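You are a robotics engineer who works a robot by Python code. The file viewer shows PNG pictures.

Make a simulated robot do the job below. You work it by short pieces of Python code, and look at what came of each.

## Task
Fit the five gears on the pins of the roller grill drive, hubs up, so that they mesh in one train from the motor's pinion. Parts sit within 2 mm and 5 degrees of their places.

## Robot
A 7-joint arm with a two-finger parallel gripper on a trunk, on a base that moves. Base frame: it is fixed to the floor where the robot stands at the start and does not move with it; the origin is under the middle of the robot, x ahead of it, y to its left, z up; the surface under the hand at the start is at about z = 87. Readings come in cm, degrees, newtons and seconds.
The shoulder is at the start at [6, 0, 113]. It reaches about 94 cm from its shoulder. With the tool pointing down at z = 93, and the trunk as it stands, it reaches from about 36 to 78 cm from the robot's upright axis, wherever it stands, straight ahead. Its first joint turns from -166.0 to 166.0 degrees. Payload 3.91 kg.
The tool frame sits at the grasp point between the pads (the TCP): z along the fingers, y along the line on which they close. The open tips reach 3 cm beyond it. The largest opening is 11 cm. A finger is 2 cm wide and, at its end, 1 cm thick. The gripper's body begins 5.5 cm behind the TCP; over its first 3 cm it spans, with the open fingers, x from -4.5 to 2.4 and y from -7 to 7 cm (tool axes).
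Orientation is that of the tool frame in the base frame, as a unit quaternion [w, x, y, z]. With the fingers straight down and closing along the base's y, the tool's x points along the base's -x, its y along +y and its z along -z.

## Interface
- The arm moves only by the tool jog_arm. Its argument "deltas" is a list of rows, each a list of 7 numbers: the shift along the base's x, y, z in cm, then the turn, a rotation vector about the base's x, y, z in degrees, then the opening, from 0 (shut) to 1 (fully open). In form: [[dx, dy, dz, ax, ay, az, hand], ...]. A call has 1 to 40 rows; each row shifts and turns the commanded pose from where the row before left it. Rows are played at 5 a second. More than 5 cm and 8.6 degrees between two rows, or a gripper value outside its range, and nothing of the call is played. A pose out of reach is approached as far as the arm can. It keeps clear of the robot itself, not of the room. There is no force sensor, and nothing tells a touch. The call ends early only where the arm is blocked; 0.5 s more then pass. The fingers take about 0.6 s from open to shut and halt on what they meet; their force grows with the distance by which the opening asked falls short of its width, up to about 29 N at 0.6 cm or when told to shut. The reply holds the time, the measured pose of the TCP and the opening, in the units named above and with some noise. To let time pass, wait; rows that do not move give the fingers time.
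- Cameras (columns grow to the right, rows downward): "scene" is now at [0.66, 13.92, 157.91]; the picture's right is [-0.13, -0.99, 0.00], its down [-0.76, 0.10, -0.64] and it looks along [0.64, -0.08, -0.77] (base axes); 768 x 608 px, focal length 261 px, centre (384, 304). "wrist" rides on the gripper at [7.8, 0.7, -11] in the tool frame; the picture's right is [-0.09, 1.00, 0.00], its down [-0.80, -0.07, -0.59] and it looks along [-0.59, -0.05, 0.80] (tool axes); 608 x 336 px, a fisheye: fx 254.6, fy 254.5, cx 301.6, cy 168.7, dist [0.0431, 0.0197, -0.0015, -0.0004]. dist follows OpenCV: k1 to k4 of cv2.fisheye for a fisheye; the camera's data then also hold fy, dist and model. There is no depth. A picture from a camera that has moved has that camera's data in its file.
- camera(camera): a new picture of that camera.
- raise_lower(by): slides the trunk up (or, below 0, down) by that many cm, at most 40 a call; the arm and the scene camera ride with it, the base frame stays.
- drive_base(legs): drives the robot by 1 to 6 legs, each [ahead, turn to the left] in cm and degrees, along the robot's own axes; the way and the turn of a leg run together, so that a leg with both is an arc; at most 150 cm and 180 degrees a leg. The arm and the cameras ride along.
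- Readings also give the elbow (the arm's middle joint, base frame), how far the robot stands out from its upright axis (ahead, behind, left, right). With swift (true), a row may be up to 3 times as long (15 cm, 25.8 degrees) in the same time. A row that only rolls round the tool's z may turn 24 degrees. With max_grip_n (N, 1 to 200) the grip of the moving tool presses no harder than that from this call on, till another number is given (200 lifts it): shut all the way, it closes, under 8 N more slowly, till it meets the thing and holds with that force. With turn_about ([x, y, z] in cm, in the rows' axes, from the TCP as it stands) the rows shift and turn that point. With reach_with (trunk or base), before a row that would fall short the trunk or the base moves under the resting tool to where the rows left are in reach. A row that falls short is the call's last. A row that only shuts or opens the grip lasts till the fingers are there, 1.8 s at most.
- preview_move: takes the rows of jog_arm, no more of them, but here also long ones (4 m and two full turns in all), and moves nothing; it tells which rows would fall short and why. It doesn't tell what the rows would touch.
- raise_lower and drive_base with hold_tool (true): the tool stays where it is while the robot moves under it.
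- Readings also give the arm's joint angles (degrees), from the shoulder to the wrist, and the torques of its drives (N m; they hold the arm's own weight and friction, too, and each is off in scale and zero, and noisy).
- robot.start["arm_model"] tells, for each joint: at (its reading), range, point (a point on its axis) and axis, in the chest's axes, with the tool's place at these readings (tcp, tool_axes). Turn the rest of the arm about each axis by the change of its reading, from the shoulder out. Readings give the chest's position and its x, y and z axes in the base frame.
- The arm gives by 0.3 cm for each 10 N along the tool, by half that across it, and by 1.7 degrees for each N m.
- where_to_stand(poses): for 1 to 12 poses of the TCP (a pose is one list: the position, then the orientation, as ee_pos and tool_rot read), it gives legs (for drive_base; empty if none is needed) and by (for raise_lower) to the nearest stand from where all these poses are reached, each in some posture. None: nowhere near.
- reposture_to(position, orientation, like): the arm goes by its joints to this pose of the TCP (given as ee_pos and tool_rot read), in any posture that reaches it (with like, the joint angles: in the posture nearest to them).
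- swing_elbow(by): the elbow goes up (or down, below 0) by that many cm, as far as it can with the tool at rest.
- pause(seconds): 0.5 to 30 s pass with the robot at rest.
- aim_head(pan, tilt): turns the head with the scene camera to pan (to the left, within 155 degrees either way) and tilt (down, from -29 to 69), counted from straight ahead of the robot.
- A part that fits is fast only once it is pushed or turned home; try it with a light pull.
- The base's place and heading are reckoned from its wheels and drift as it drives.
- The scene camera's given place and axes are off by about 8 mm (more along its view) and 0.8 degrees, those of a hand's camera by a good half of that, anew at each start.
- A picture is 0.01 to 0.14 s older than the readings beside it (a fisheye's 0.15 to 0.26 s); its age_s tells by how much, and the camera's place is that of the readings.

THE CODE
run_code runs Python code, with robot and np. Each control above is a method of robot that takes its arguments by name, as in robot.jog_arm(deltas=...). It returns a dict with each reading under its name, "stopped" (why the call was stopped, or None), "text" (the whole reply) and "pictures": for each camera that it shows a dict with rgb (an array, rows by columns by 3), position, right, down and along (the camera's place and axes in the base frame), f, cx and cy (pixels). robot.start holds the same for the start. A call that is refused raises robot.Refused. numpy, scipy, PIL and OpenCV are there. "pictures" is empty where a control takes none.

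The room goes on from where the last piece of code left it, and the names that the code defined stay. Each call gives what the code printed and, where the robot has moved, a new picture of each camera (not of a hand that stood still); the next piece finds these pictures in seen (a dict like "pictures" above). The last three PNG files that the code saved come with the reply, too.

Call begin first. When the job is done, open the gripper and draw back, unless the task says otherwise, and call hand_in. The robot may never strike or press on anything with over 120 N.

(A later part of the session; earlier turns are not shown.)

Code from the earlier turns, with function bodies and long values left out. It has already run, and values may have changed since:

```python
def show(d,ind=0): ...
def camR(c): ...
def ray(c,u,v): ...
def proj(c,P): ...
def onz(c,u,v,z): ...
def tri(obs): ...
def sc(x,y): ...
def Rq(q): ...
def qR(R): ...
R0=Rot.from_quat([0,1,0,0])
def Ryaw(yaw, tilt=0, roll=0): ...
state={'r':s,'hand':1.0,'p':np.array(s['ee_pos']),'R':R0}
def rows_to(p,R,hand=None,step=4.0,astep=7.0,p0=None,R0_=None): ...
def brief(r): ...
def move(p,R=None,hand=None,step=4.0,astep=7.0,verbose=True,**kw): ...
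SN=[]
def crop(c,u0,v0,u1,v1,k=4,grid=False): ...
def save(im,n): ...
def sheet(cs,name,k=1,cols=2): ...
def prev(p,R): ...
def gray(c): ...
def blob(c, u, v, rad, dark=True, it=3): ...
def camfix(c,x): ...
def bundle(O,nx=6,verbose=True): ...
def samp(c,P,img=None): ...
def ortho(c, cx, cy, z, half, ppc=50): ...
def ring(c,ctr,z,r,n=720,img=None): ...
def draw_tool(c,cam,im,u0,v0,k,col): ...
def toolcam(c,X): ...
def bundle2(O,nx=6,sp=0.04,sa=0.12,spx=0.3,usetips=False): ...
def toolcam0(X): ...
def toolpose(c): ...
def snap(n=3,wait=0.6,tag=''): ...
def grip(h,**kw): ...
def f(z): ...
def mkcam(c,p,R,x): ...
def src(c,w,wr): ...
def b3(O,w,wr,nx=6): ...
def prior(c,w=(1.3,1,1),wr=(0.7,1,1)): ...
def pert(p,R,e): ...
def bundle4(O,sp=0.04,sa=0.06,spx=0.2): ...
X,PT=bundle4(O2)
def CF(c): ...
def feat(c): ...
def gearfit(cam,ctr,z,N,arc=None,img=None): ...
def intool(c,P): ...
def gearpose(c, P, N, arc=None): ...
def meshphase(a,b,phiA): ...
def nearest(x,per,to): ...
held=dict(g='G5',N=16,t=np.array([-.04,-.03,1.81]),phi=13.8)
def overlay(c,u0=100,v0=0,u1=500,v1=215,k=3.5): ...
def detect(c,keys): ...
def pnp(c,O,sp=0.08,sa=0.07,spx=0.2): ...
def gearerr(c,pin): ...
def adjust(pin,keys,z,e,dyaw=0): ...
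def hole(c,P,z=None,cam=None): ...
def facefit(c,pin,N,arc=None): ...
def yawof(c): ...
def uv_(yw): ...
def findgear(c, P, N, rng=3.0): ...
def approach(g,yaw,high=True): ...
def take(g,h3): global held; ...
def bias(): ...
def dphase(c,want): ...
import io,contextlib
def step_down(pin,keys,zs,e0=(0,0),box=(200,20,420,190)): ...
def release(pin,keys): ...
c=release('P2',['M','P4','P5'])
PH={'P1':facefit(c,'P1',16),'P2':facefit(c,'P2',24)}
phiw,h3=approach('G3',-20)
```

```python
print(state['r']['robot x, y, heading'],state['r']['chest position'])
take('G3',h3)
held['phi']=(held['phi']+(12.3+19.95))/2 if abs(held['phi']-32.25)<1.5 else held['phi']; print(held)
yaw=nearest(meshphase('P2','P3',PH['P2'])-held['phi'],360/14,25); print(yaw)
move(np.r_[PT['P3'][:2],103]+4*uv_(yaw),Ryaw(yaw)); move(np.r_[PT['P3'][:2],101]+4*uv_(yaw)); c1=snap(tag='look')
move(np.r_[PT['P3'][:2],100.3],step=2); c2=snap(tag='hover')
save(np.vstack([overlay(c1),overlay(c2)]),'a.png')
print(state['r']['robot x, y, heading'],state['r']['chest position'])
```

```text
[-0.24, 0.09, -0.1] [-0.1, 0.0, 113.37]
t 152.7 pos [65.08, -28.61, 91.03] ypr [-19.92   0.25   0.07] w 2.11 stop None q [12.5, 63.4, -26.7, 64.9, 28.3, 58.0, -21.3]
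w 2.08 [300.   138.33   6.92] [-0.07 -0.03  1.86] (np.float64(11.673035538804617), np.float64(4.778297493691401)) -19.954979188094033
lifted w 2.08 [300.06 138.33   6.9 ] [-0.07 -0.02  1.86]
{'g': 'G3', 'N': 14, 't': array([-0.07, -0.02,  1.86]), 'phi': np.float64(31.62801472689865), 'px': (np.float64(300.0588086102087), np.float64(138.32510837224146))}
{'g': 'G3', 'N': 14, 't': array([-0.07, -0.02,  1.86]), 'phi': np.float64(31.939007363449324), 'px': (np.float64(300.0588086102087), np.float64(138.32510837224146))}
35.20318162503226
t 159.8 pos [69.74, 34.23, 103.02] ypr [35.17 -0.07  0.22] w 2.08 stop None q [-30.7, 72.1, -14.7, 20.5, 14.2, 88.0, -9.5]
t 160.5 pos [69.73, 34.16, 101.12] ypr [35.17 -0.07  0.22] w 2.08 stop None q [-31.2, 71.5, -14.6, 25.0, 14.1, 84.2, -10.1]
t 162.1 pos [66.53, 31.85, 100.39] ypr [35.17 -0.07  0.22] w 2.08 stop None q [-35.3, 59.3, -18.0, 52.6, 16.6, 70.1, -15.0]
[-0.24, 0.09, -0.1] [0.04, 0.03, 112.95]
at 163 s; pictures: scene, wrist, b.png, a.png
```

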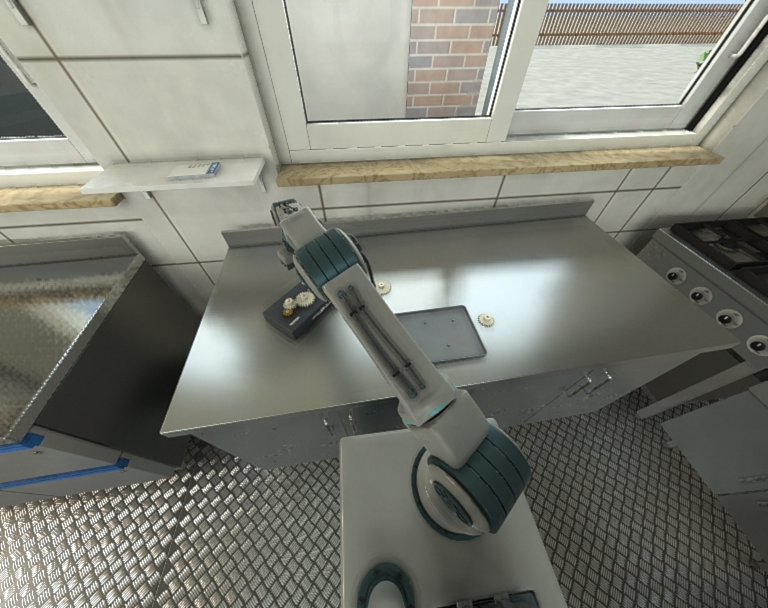

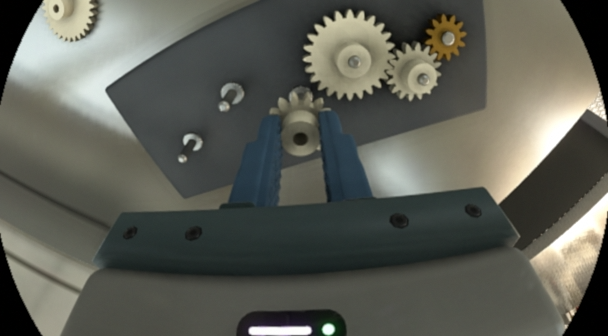

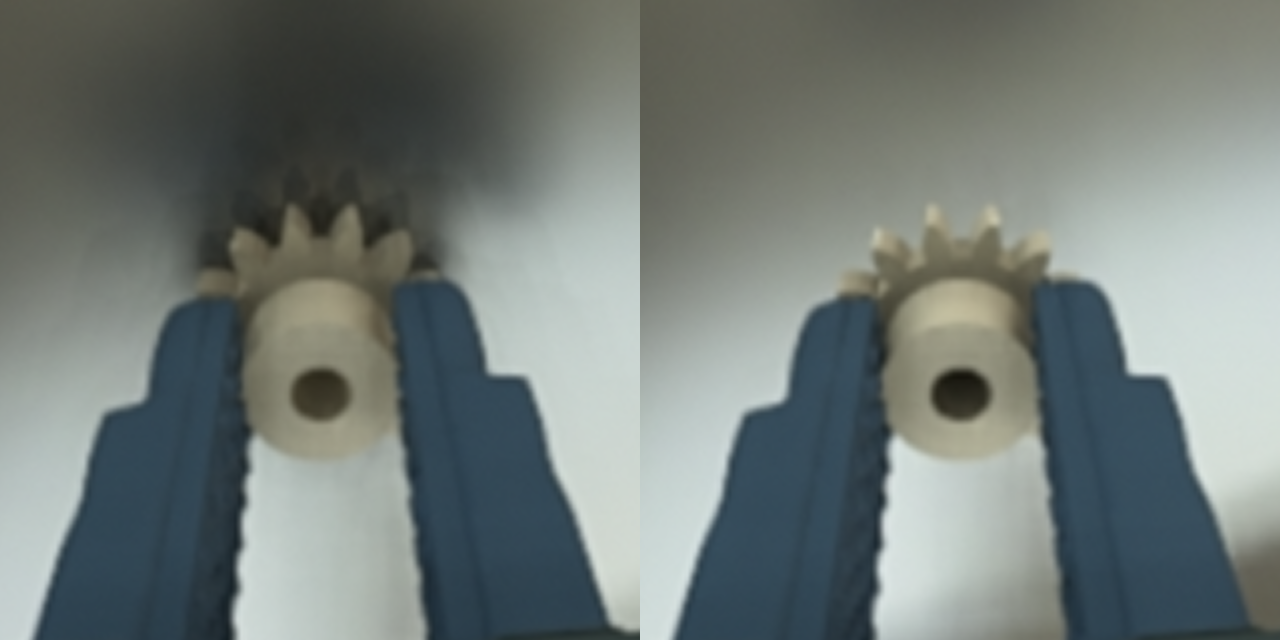

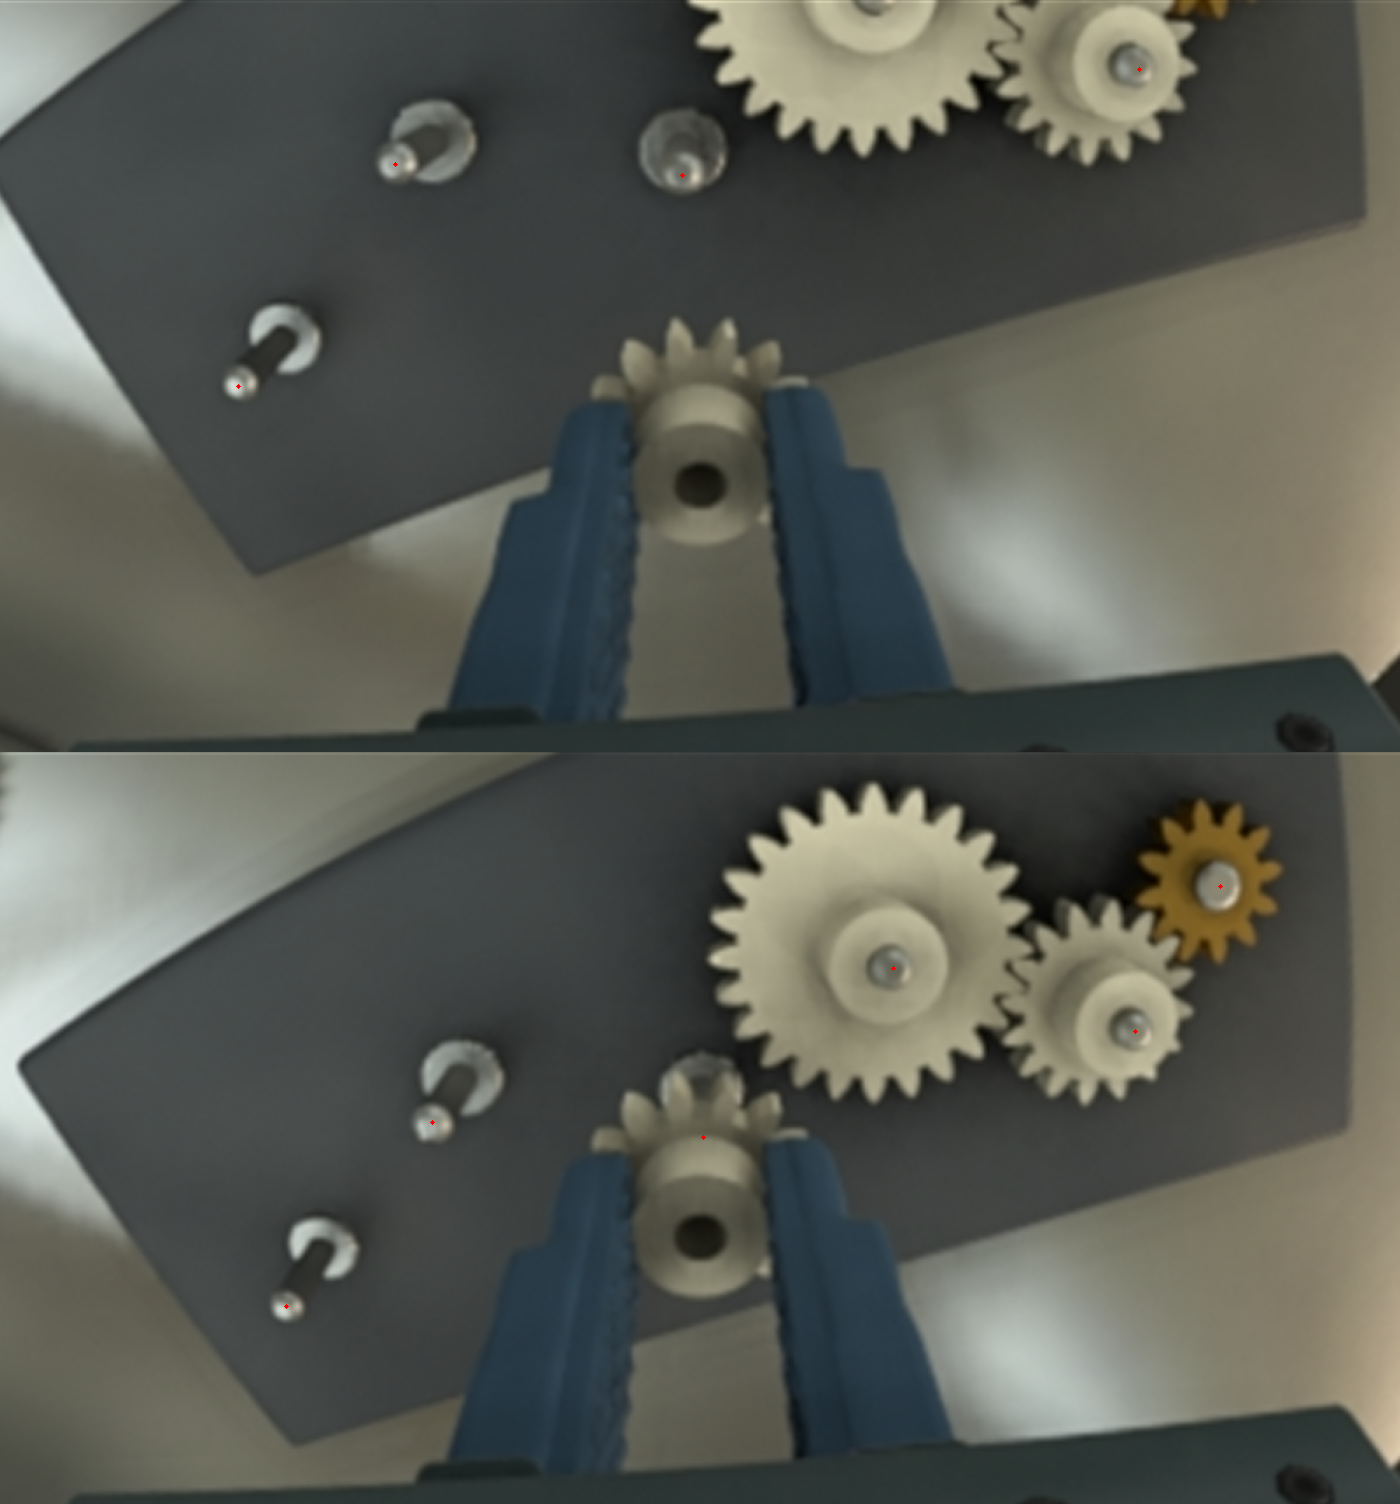

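```python
K=['M','P4','P5']; pnp(c2,detect(c2,K)); e=gearerr(c2,'P3'); ph=facefit(c2,'P2',24); want=meshphase('P2','P3',ph); print('want',want)
c,e=adjust('P3',K,99.6,e-bias(),dphase(c2,want)); print(e-bias(),dphase(c,want),c['T'])
if np.linalg.norm(e-bias())>0.06:
    c,e=adjust('P3',K,99.5,e-bias(),0); print(e-bias(),dphase(c,want),c['T'])
assert np.linalg.norm(e-bias())<0.08
step_down('P3',K,[99.0,98.5,97.9,97.3,96.9,96.5],e0=(e-bias())*0.5)
```

```text
pnp 73 d [-0.01 -0.02 -0.01  0.    0.   -0.03] res [-0.    0.05  0.01 -0.06 -0.03  0.01] pose [ 66.52  31.97 100.41] [35.13 -0.06  0.17] cmd [ 66.55  32.07 100.3 ] ee [ 66.56  31.9  100.47]
bore bottom [66.59 32.   96.08] err xy [ 0.04 -0.06] top err [ 0.04 -0.07] phase 15.644685235938084
P2 free [ 0.03 -0.02 92.99] 13.9 | on pin z 92.95 phase [ 4.17 13.53]
want 15.448248281368166
t 163.3 pos [66.54, 32.03, 99.61] ypr [35.17 -0.07  0.22] w 2.08 stop None q [-35.3, 59.9, -17.8, 52.5, 16.6, 69.6, -14.9]
pnp 74 d [-0.   -0.05  0.06 -0.01 -0.01 -0.02] res [-0.01 -0.01  0.12  0.02 -0.17  0.  ] pose [66.55 32.02 99.68] [35.09 -0.06  0.16] cmd [66.55 32.17 99.6 ] ee [66.53 32.02 99.62]
bore bottom [66.62 32.05 95.35] err xy [ 0.07 -0.02] top err [ 0.07 -0.02] phase 15.604707884263817
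[ 0.03 -0.05] -0.15645960289564798 [0.1, -27.78, -2.29, -7.87, 0.16, 0.08, 0.16]
z cmd 99.0 n 3 z 99.1 ee [66.63 32.04 99.1 ] err [-0.   -0.01] ph 15.61 px [299.9 138.3] T [0.22, -27.39, -2.04, -8.04, 0.07, 0.01, 0.2]
z cmd 98.5 n 3 z 98.51 ee [66.61 31.89 98.47] err [-0.01 -0.01] ph 15.61 px [300.  138.3] T [-0.2, -28.34, -2.0, -8.49, 0.24, -0.08, 0.14]
z cmd 97.9 n 3 z 97.92 ee [66.51 32.03 97.9 ] err [-0.01 -0.01] ph 15.58 px [300.  138.3] T [0.08, -28.2, -2.14, -8.37, 0.23, -0.01, 0.11]
z cmd 97.3 n 3 z 97.34 ee [66.5  31.93 97.42] err [-0.   -0.01] ph 15.61 px [300.  138.4] T [0.01, -27.32, -1.65, -7.99, 0.24, -0.05, 0.14]
z cmd 96.9 n 3 z 96.96 ee [66.64 31.96 96.95] err [-0.   -0.02] ph 15.6 px [299.9 138.2] T [0.17, -27.9, -1.8, -8.18, 0.25, -0.04, 0.17]
z cmd 96.5 n 3 z 96.54 ee [66.53 32.   96.58] err [-0.01 -0.01] ph 15.59 px [297.6 136.5] T [0.07, -27.98, -1.99, -7.78, 0.23, -0.05, 0.2]
at 172 s; pictures: scene, wrist, a.png
```

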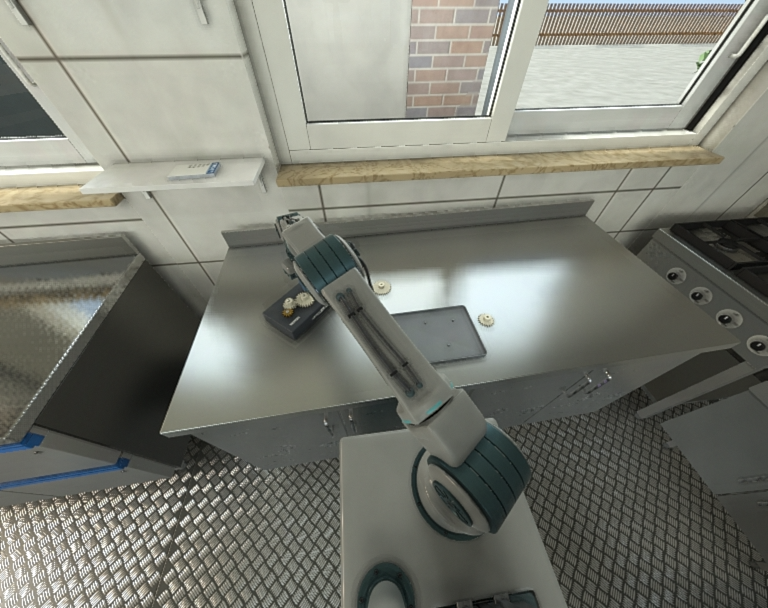

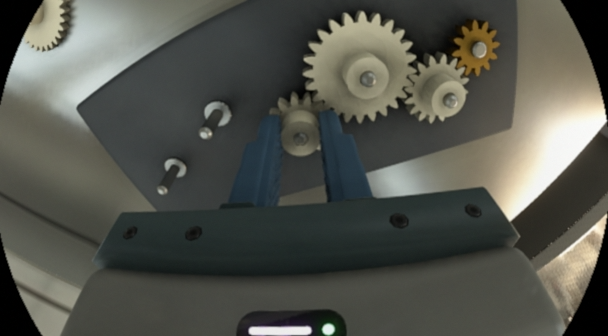

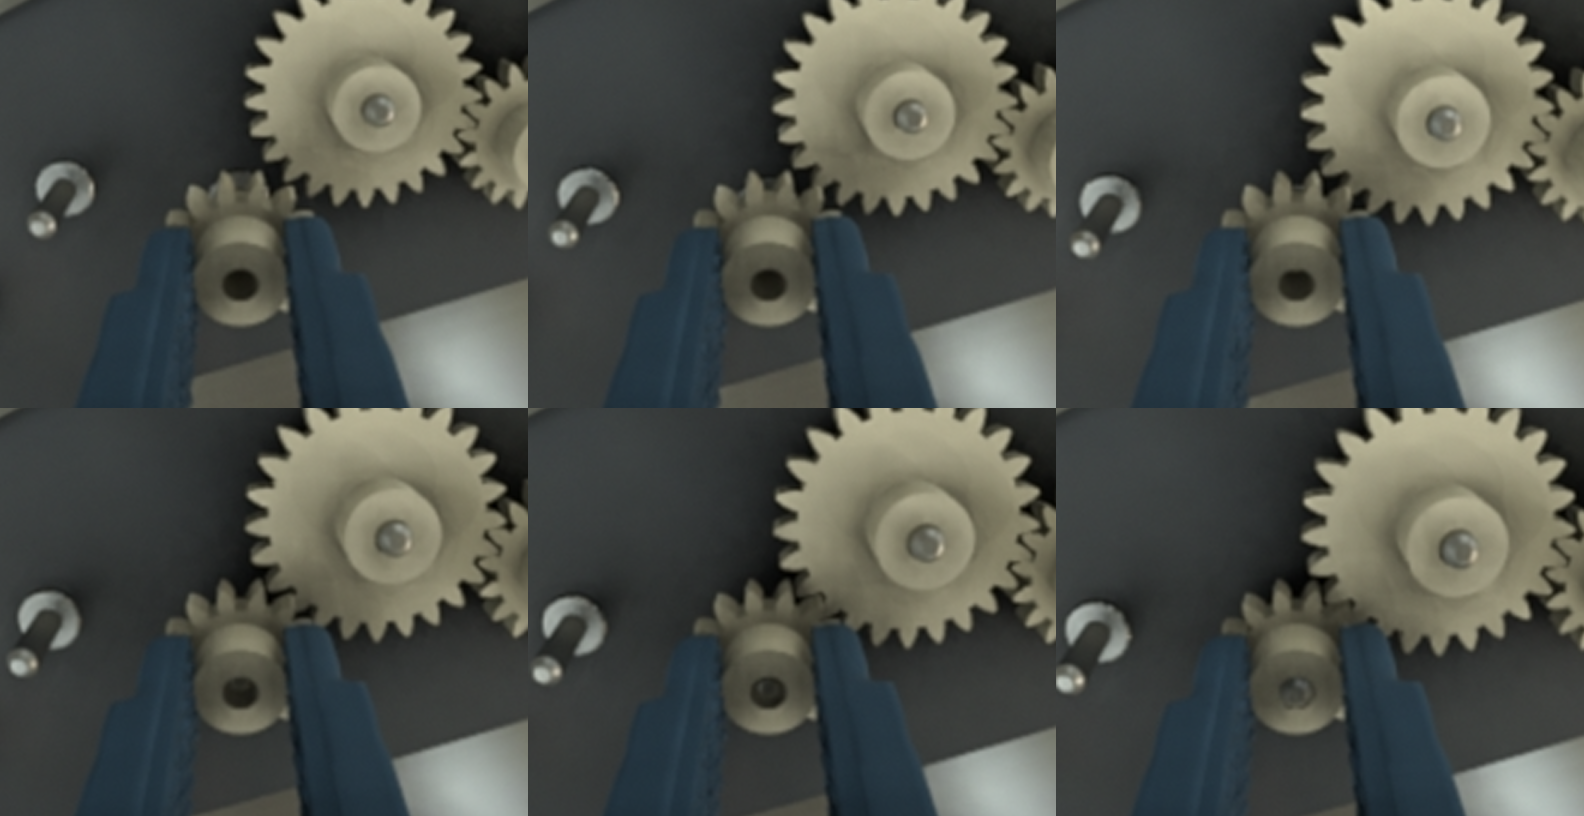

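```python
step_down('P3',K,[96.2,96.0,95.8])
```

```text
z cmd 96.2 n 3 z 96.26 ee [66.57 32.09 96.29] err [-0.   -0.02] ph 15.56 px [296.3 135.8] T [-0.25, -28.04, -1.99, -7.93, 0.24, -0.1, 0.16]
z cmd 96.0 n 3 z 96.24 ee [66.57 32.09 96.26] err [-0.01 -0.01] ph 15.55 px [296.2 135.8] T [-0.04, -25.82, -1.87, -7.34, 0.26, -0.05, 0.12]
HALT
at 174 s; pictures: scene, wrist, a.png
```

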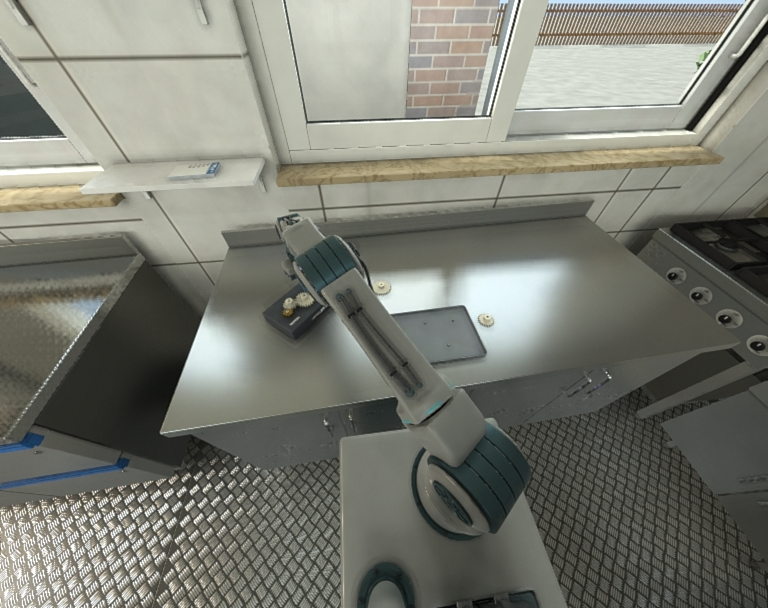

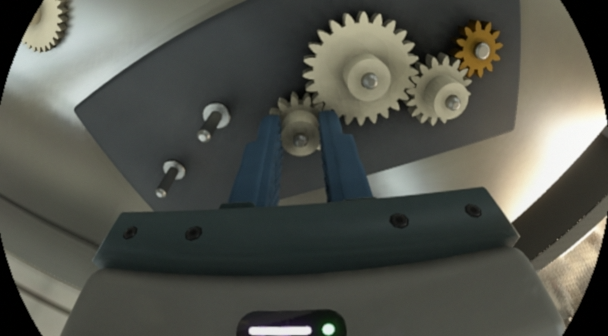

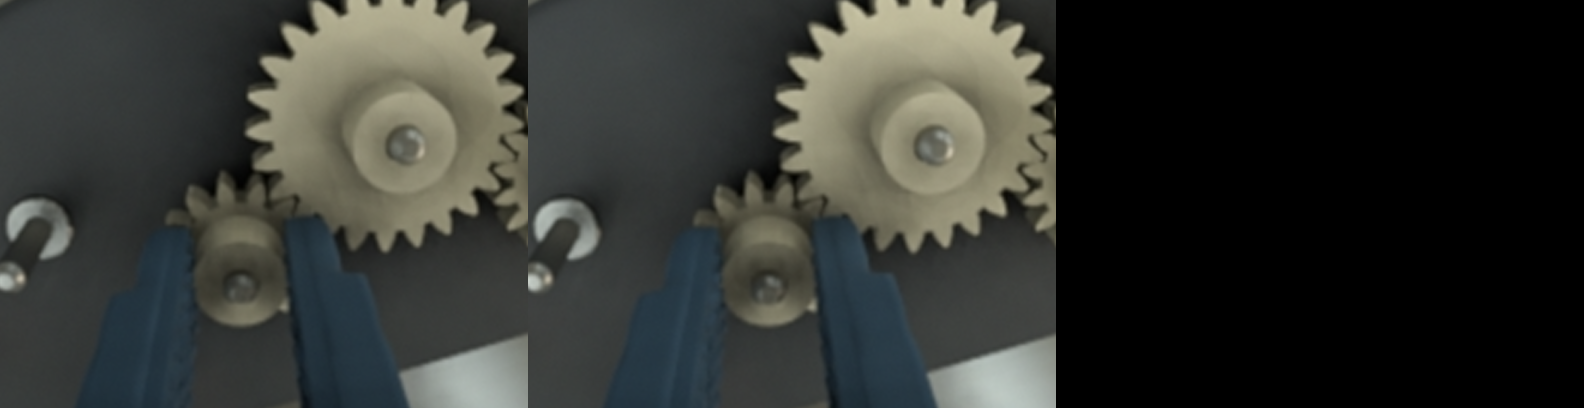

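```python
def release(pin,keys,z=96.15):
    move(np.r_[state['p'][:2],z],verbose=False); grip(0.29)
    move(np.r_[state['p'][:2],101],step=1.0,verbose=False)
    yw=(state['R']*R0.inv()).as_euler('ZYX',degrees=True)[0]
    tgt=np.r_[PT[pin][:2],101]+(2*uv_(yw) if pin!='P5' else 0)
    move(tgt,verbose=False); c=snap(tag='check')
    o=detect(c,keys)
    if o: pnp(c,o)
    save(overlay(c),'b.png'); return c
c=release('P3',['M','P4','P5'],96.22); cP3=c; PH['P2']=facefit(c,'P2',24); PH['P3']=facefit(c,'P3',14); print(meshphase('P2','P3',PH['P2']))
phiw,h3=approach('G1',0)
```

```text
t 174.9 pos [66.57, 32.13, 96.33] ypr [35.17 -0.03  0.11] w 3.18 stop None q [-35.2, 62.2, -17.2, 53.5, 16.7, 66.3, -15.0]
pnp 83 d [-0.03  0.    0.05  0.02  0.03  0.  ] res [ 0.07  0.03 -0.2  -0.03  0.17 -0.01] pose [ 68.17  33.12 101.08] [35.08  0.01  0.15] cmd [ 68.19  33.22 101.  ] ee [ 68.24  33.06 101.05]
P2 free [ 0.04  0.01 92.82] 9.0 | on pin z 92.9 phase [3.93 8.74]
P3 free [ 0.02 -0.02 93.06] 10.7 | on pin z 93.1 phase [16.18 10.54]
15.84956865859077
found [69.37  6.91 89.1 ] 12.247024781852806
[69.35  6.93 89.1 ] [298.73  78.33   6.61] [2.38 0.14 4.96] (np.float64(3.7960215720003867), np.float64(10.723731867801217))
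[69.4   6.86 89.1 ] [300.67 122.5    6.29] [-0.06  0.02  3.77] (np.float64(3.809517671002735), np.float64(11.020437239002266))
t 184.7 pos [69.37, 6.69, 90.93] ypr [0.   0.11 0.11] w 4.58 stop None q [-17.7, 59.2, -21.1, 71.2, 22.7, 53.7, -7.3]
[69.33  6.86 89.1 ] [300.85 136.43   6.94] [0.08 0.03 1.8 ] (np.float64(3.708718305310339), np.float64(11.543159895973995)) [0.22, -26.45, -2.87, -6.85, 0.07, 0.06, 0.15]
at 185 s; pictures: scene, wrist, b.png, a.png
```

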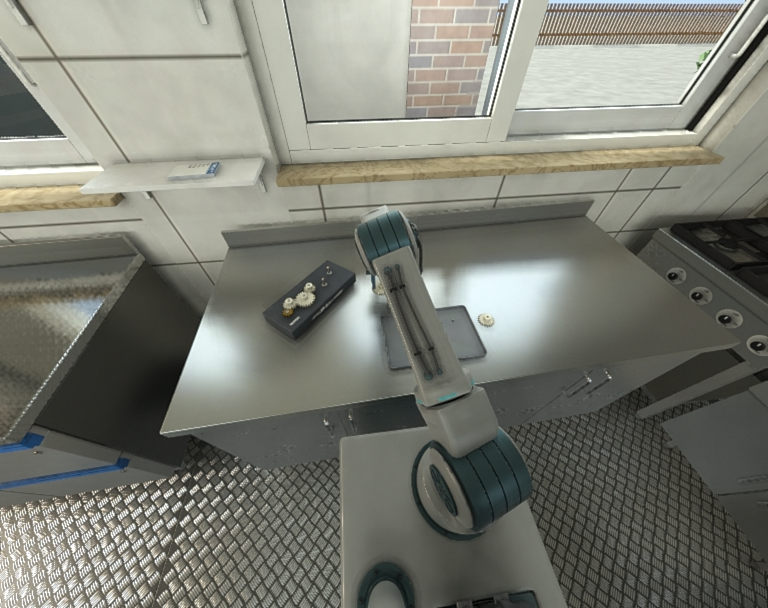

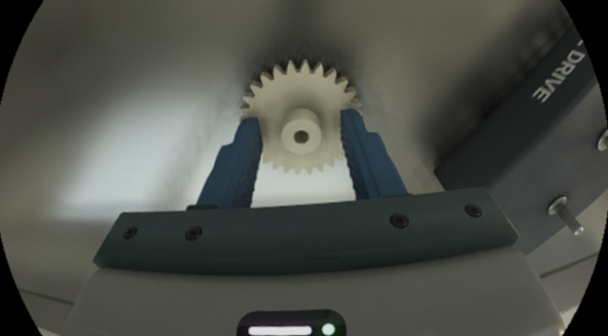

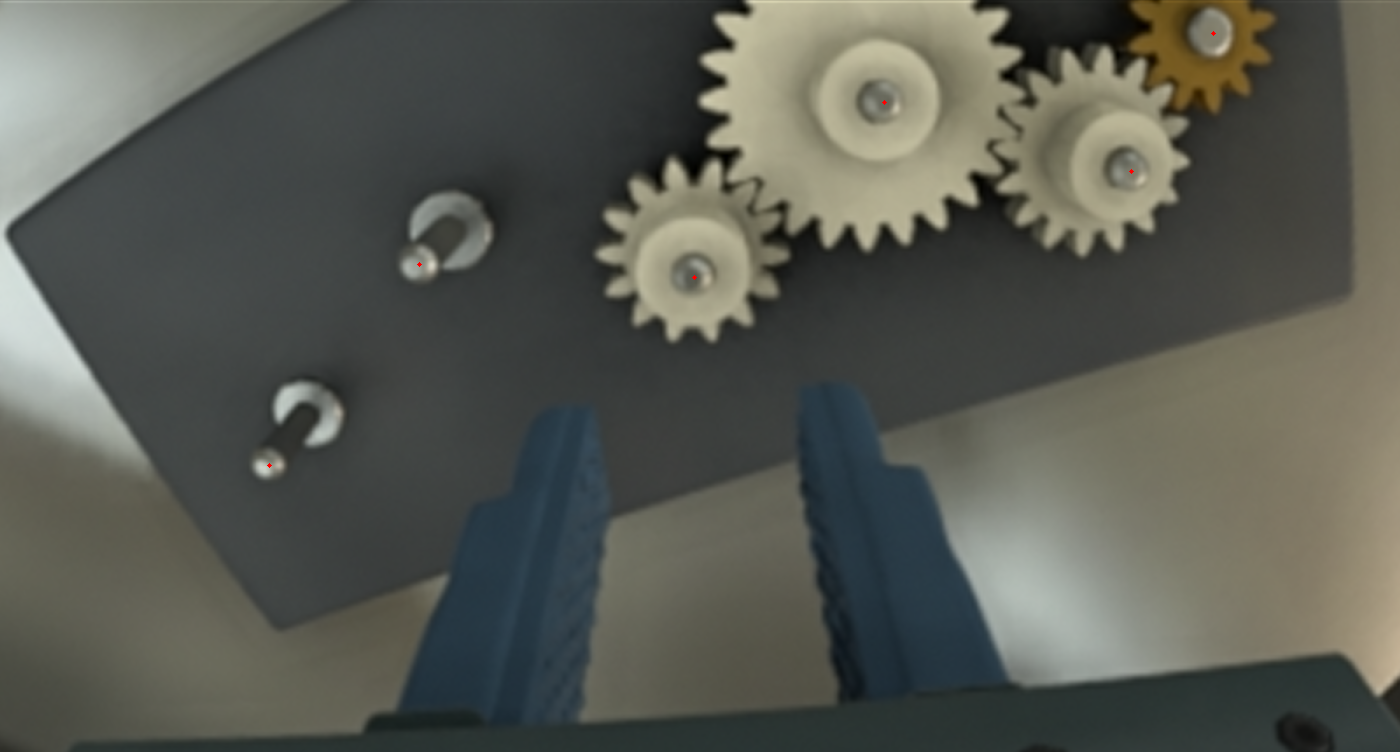

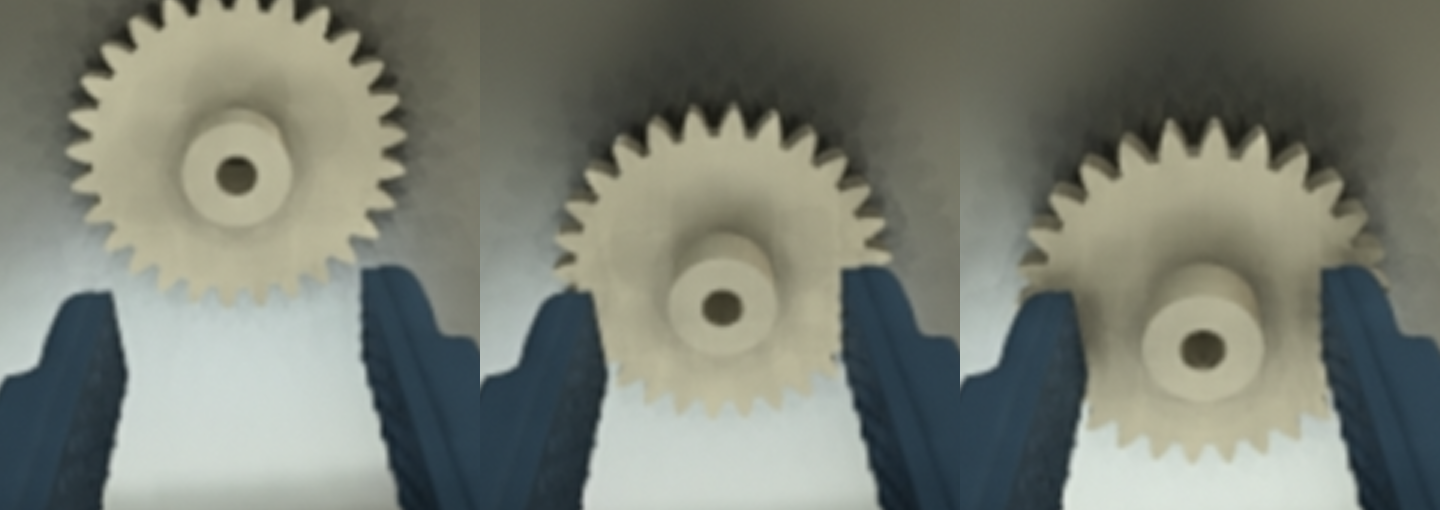

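```python
take('G1',h3)
# pins seen inside hubs: dark blobs in the yellowness picture
def dblob(c,cam,P):
    u,v=proj(cam,P); rad=255/np.linalg.norm(P-cam['position'])*0.43
    im=c['img']; f=(im[...,0]-im[...,2]*0.85); cc={'img':np.repeat(f[...,None],3,2)}
    b=blob(cc,u,v,rad,dark=True,it=4)
    return b,(u,v),rad
for pin,ids in {'P1':[43,53,54,55,65,73,74,76,80,83],'P2':[65,73,74,76,80,83],'P3':[83]}.items():
    out=[]
    for i in ids:
        c=SN[i]; cam=CF(c); b,uv,rad=dblob(c,cam,np.r_[PT[pin][:2],94.55]); out.append(onz(cam,b[0],b[1],94.55)[:2]-PT[pin][:2])
    print(pin,np.array(out).T)
yaw=nearest(meshphase('P3','P4',PH['P3'])-held['phi'],360/28,42); print(yaw)
move(np.r_[PT['P4'][:2],103],Ryaw(yaw)); move(np.r_[PT['P4'][:2],100.3],step=1.5); c2=snap(tag='hover')
save(overlay(c2,100,0,560,215,3),'a.png')
```

```text
t 186.5 pos [69.39, 6.73, 90.93] ypr [0.   0.11 0.11] w 2.11 stop None q [-17.7, 59.3, -21.1, 71.1, 22.7, 53.7, -7.3]
w 2.11 [299.86 136.32   6.99] [ 0.09 -0.02  1.79] (np.float64(3.599285248579777), np.float64(10.79418515311789)) -0.06153123139982139
lifted w 2.11 [299.87 136.37   6.99] [ 0.09 -0.02  1.79]
{'g': 'G1', 'N': 28, 't': array([ 0.09, -0.02,  1.79]), 'phi': np.float64(3.6608164799795984), 'px': (np.float64(299.8706307171507), np.float64(136.37230176585496))}
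P1 [[ 0.04 -0.01  0.05  0.04  0.01  0.01  0.01  0.01  0.01  0.02]
 [-0.06 -0.08 -0.13 -0.11 -0.09 -0.12 -0.1  -0.12 -0.09 -0.1 ]]
P2 [[ 0.02  0.05  0.05  0.06  0.06  0.05]
 [-0.07 -0.09 -0.09 -0.1  -0.07 -0.11]]
P3 [[ 0.01]
 [-0.09]]
38.229585225390814
t 191.6 pos [68.65, 27.19, 103.13] ypr [38.54 -0.36 -0.01] w 2.11 stop None q [-30.2, 57.3, -16.2, 51.9, 14.4, 72.1, -21.7]
t 192.5 pos [68.7, 27.08, 100.36] ypr [38.28 -0.18 -0.18] w 2.11 stop None q [-30.2, 58.9, -15.9, 53.3, 14.4, 69.2, -21.6]
at 193 s; pictures: scene, wrist, b.png, a.png
```

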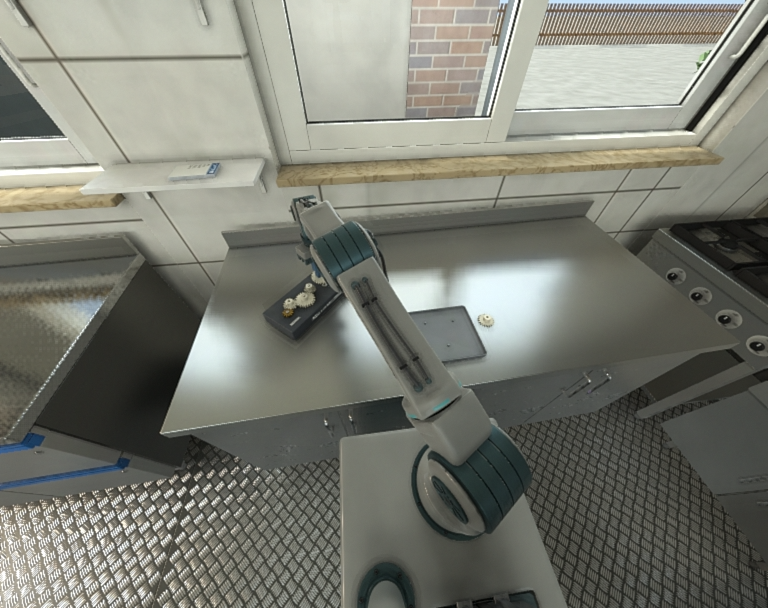

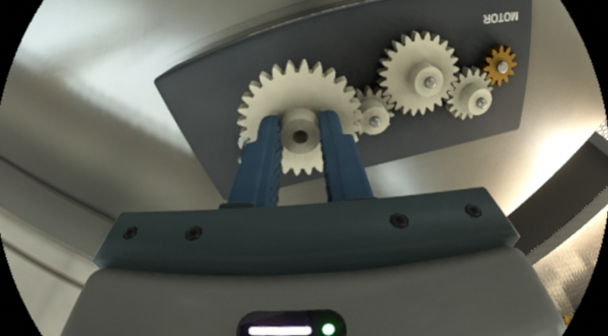

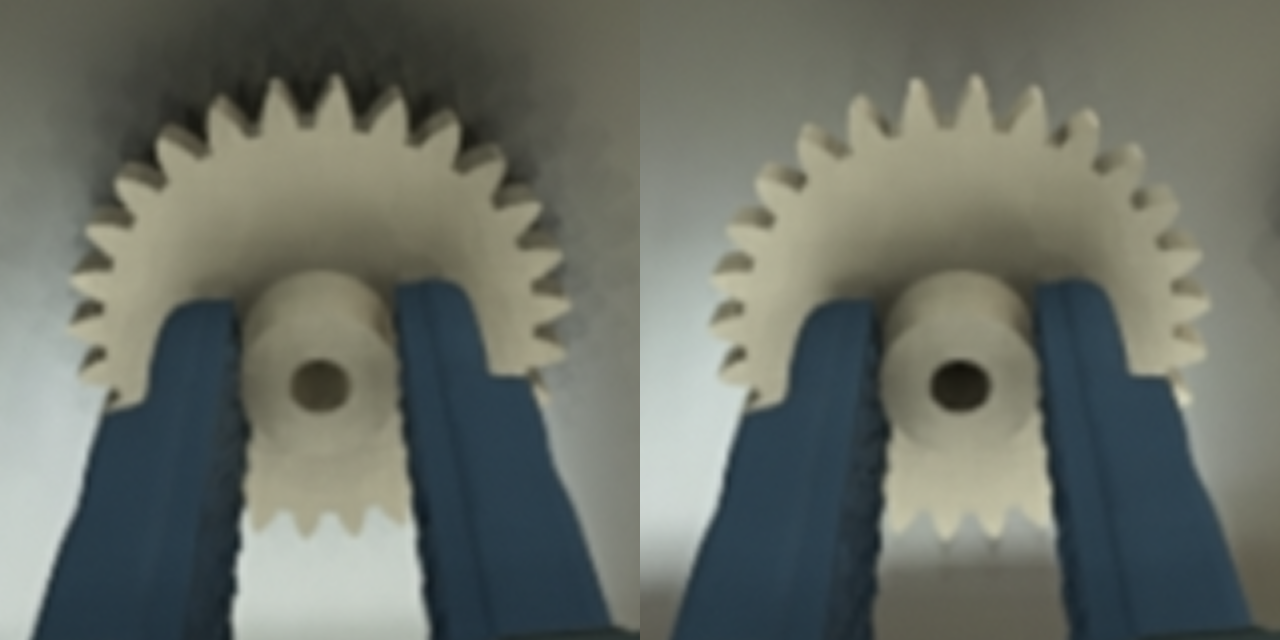

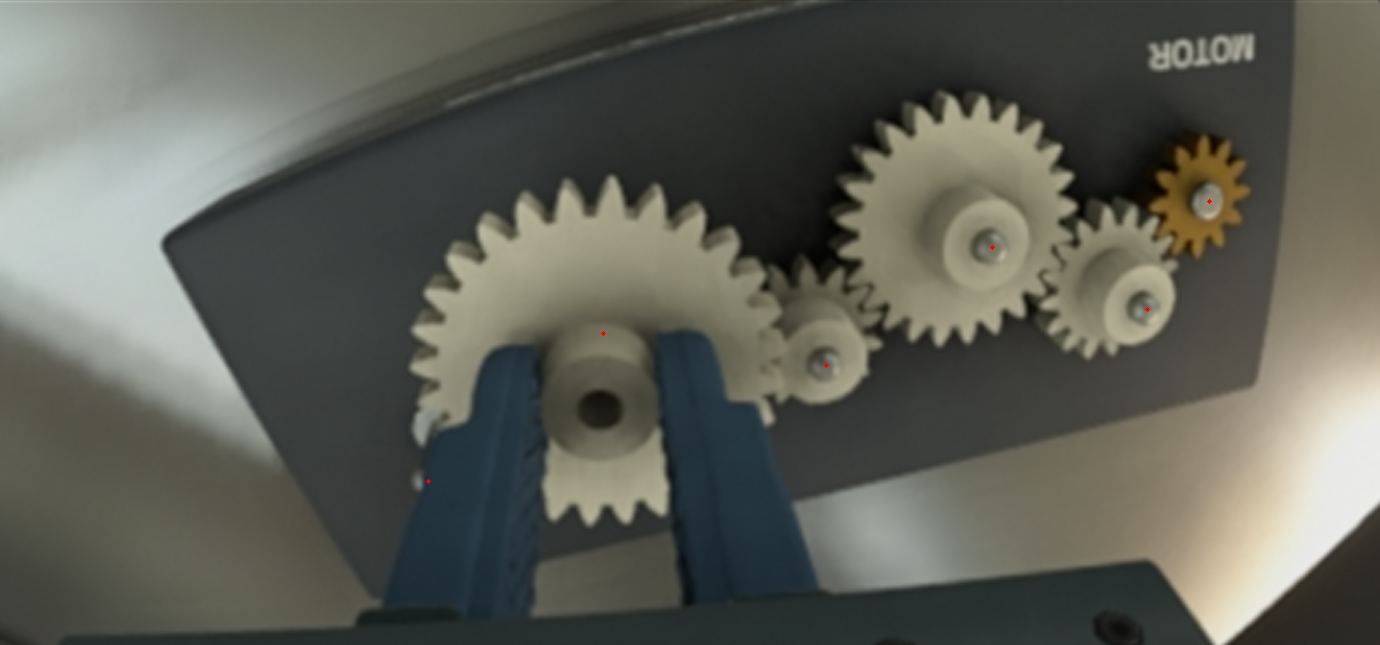

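```python
for j in (1,2,3,4): PT['D%d'%j]=np.r_[PT['P%d'%j][:2]+[0.03,-0.09],94.55]
_detect=detect
def detect(c,keys):
    out=_detect(c,[k for k in keys if k[0]!='D']); cam=CF(c)
    for k in keys:
        if k[0]=='D':
            b,uv,rad=dblob(c,cam,PT[k])
            if b is None or np.hypot(b[0]-uv[0],b[1]-uv[1])>3 or not .6<b[2]/rad<1.25: print('bad',k,b,uv,rad); continue
            out.append([c['id'],k,b[0],b[1]])
    return out
K=['M','D1','D2','D3']; gearerr(c2,'P4'); pnp(c2,detect(c2,K),sp=0.05,spx=0.3); e=gearerr(c2,'P4')
print(gearfit(CF(c2),PT['P2'],92.9,24),PH)
want=meshphase('P3','P4',16.0); print('want',want)
_pnp=pnp
def pnp(c,O,sp=0.05,sa=0.07,spx=0.3): return _pnp(c,O,sp,sa,spx)
c,e=adjust('P4',K,99.6,e-bias(),dphase(c2,want)); print(e-bias(),dphase(c,want),c['T'])
c,e=adjust('P4',K,99.4,(e-bias())*.7,0); print(e-bias(),dphase(c,want),c['T'])
```

```text
bore bottom [68.67 27.1  96.08] err xy [-0.09 -0.16] top err [-0.1  -0.16] phase 3.3379917050382666
pnp 90 d [-0.02 -0.01 -0.02 -0.02 -0.    0.01] res [ 0.04 -0.2  -0.26  0.1   0.14  0.02  0.06 -0.03] pose [ 68.69  27.16 100.31] [38.26 -0.12 -0.11] cmd [ 68.76  27.26 100.3 ] ee [ 68.72  27.08 100.37]
bore bottom [68.65 27.09 96.05] err xy [-0.12 -0.18] top err [-0.12 -0.18] phase 3.3510845296577365
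(np.float64(3.9849899738224295), np.float64(8.748365981227751)) {'P1': np.float64(9.487823386123523), 'P2': np.float64(3.93360283504787), 'P3': np.float64(16.17923396068277)}
want 3.408590114283232
t 194.0 pos [68.89, 27.32, 99.67] ypr [38.28 -0.18 -0.18] w 2.11 stop None q [-30.2, 59.8, -15.8, 52.5, 14.4, 69.0, -21.4]
pnp 91 d [-0.03  0.02 -0.02 -0.02 -0.01  0.03] res [ 0.02 -0.25 -0.34  0.12  0.04 -0.18  0.33  0.23] pose [68.87 27.39 99.62] [38.29 -0.13 -0.15] cmd [68.92 27.48 99.6 ] ee [68.89 27.31 99.66]
bore bottom [68.82 27.32 95.36] err xy [0.06 0.05] top err [0.05 0.06] phase 3.3784208951024475
[0.02 0.02] 0.030169219180782747 [0.16, -28.03, -1.66, -7.88, 0.1, 0.06, 0.15]
t 195.3 pos [68.9, 27.44, 99.48] ypr [38.28 -0.18 -0.18] w 2.11 stop None q [-30.2, 59.9, -15.7, 52.5, 14.5, 68.9, -21.3]
pnp 92 d [-0.02 -0.02 -0.02 -0.02 -0.01  0.03] res [ 0.08 -0.21 -0.35  0.14  0.12 -0.3   0.11  0.25] pose [68.88 27.43 99.46] [38.29 -0.14 -0.11] cmd [68.91 27.46 99.4 ] ee [68.89 27.43 99.47]
bore bottom [68.83 27.36 95.19] err xy [0.07 0.09] top err [0.06 0.09] phase 3.3811606441212128
[0.03 0.06] 0.027429470162024572 [0.29, -27.75, -1.79, -8.35, 0.14, 0.04, 0.12]
at 196 s; pictures: scene, wrist
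```

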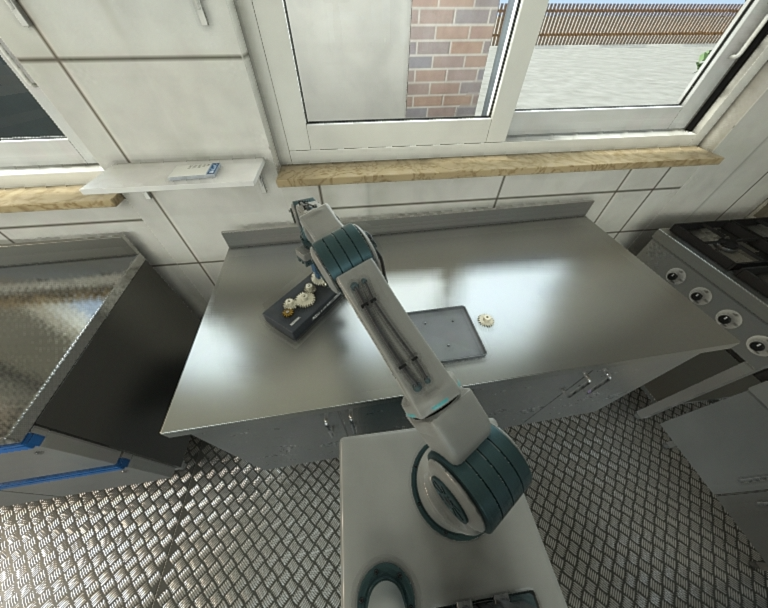

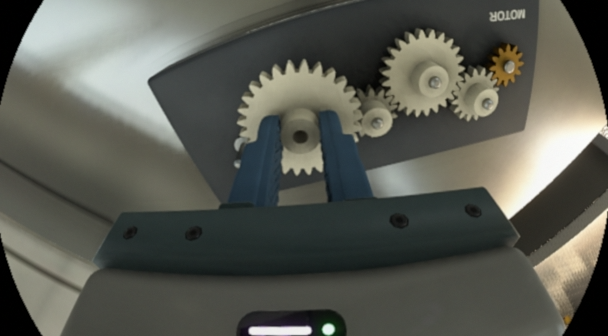

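```python
step_down('P4',K,[99.0,98.5,97.9,97.3,96.9,96.5],e0=(0.02,0.05))
```

```text
z cmd 99.0 n 4 z 99.07 ee [68.87 27.32 99.12] err [-0.01 -0.03] ph 3.4 px [299.9 136.2] T [0.23, -27.86, -2.2, -8.13, 0.12, 0.02, 0.15]
z cmd 98.5 n 4 z 98.56 ee [68.79 27.3  98.67] err [-0.01 -0.02] ph 3.39 px [300.  136.2] T [-0.07, -28.25, -1.91, -7.98, 0.15, 0.01, 0.14]
z cmd 97.9 n 4 z 97.97 ee [68.86 27.34 97.93] err [-0.02 -0.02] ph 3.4 px [300.  136.2] T [0.09, -28.4, -2.09, -8.53, 0.21, -0.05, 0.14]
z cmd 97.3 n 4 z 97.33 ee [68.82 27.36 97.39] err [-0.   -0.04] ph 3.44 px [299.9 136.3] T [0.3, -28.29, -1.78, -8.17, 0.15, -0.09, 0.11]
z cmd 96.9 n 4 z 96.94 ee [68.87 27.29 96.89] err [-0.01 -0.04] ph 3.4 px [299.9 136.3] T [0.3, -28.07, -1.66, -8.22, 0.18, -0.11, 0.15]
z cmd 96.5 n 4 z 96.62 ee [68.91 27.32 96.67] err [ 0.   -0.06] ph 3.4 px [299.3 136.4] T [0.14, -27.63, -1.79, -8.5, 0.13, 0.04, 0.18]
at 204 s; pictures: scene, wrist, a.png
```

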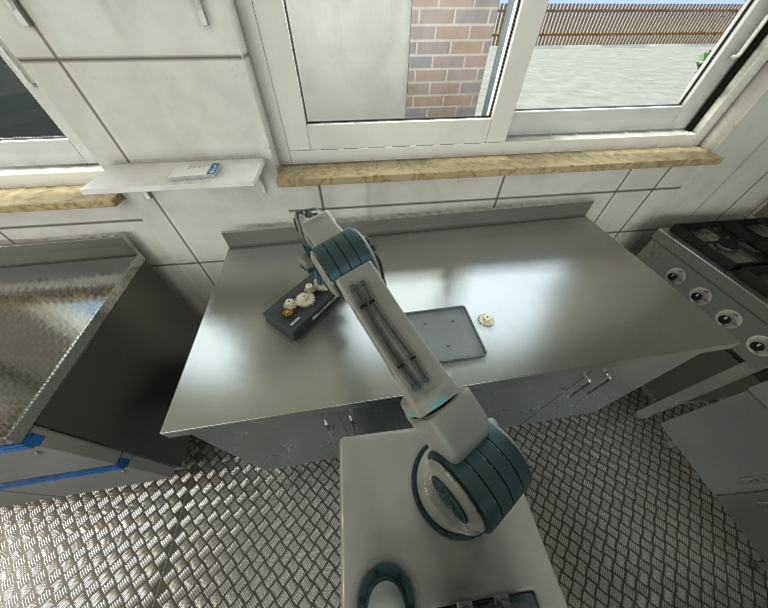

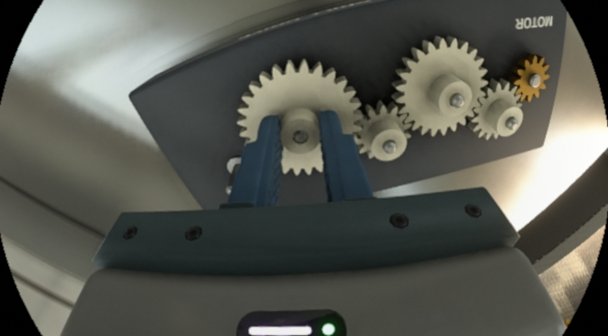

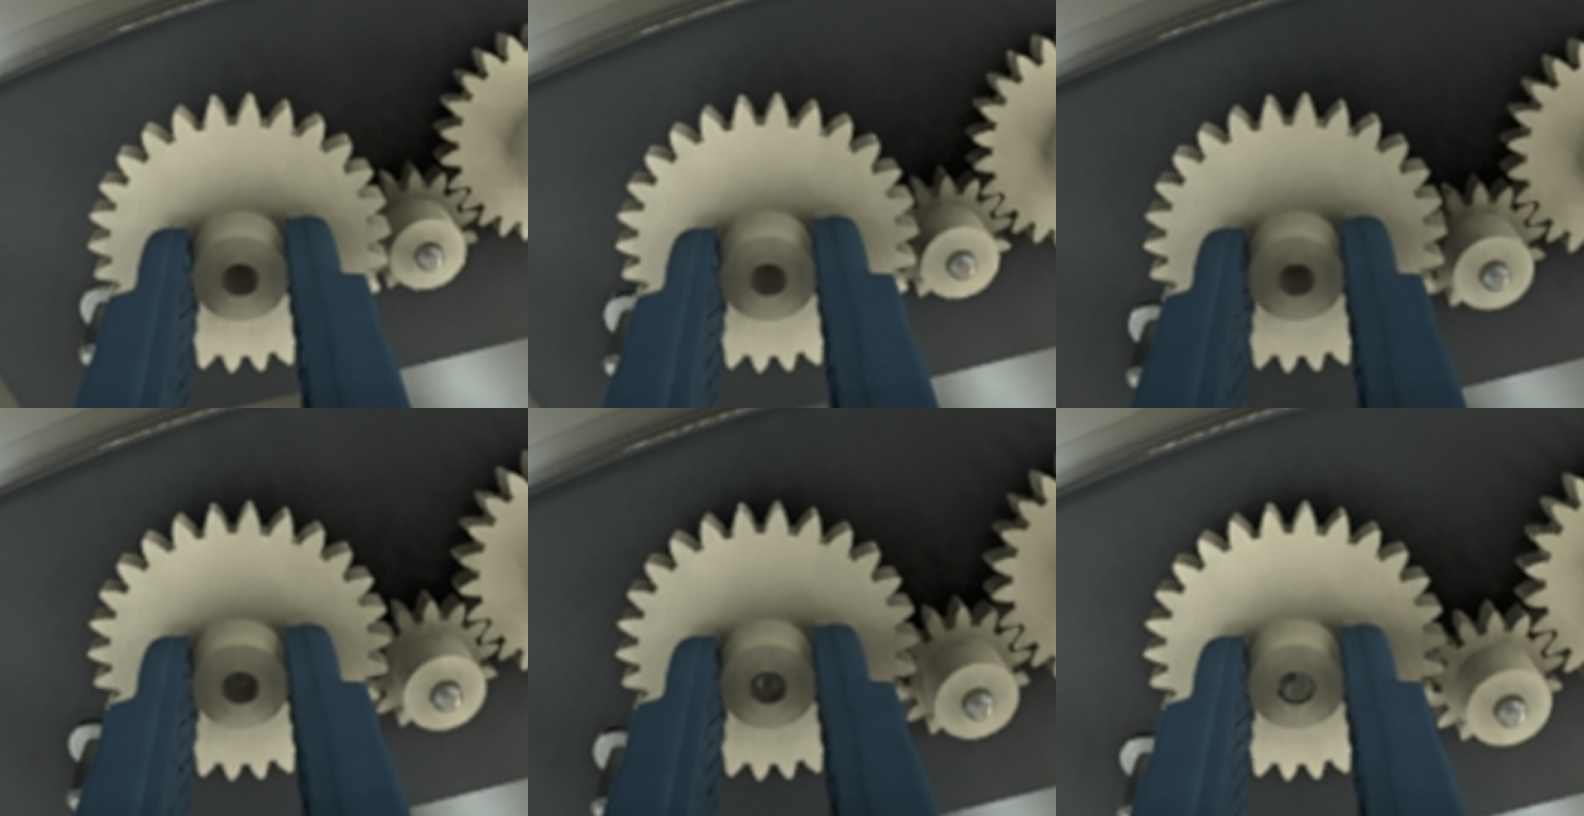

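```python
step_down('P4',K,[96.2,96.0,95.85])
```

```text
z cmd 96.2 n 4 z 96.27 ee [68.66 27.35 96.3 ] err [-0.01 -0.04] ph 3.46 px [296.8 135.1] T [0.18, -28.13, -1.98, -8.26, 0.13, -0.11, 0.16]
z cmd 96.0 n 4 z 96.19 ee [68.65 27.32 96.27] err [-0.01 -0.04] ph 3.43 px [296.6 134.8] T [0.06, -26.08, -1.59, -7.26, 0.15, -0.08, 0.19]
z cmd 95.85 n 4 z 96.17 ee [68.65 27.32 96.27] err [-0.01 -0.03] ph 3.42 px [298.  134.7] T [0.16, -23.72, -1.09, -6.1, 0.17, -0.04, 0.16]
HALT
at 207 s; pictures: scene, wrist, a.png
```

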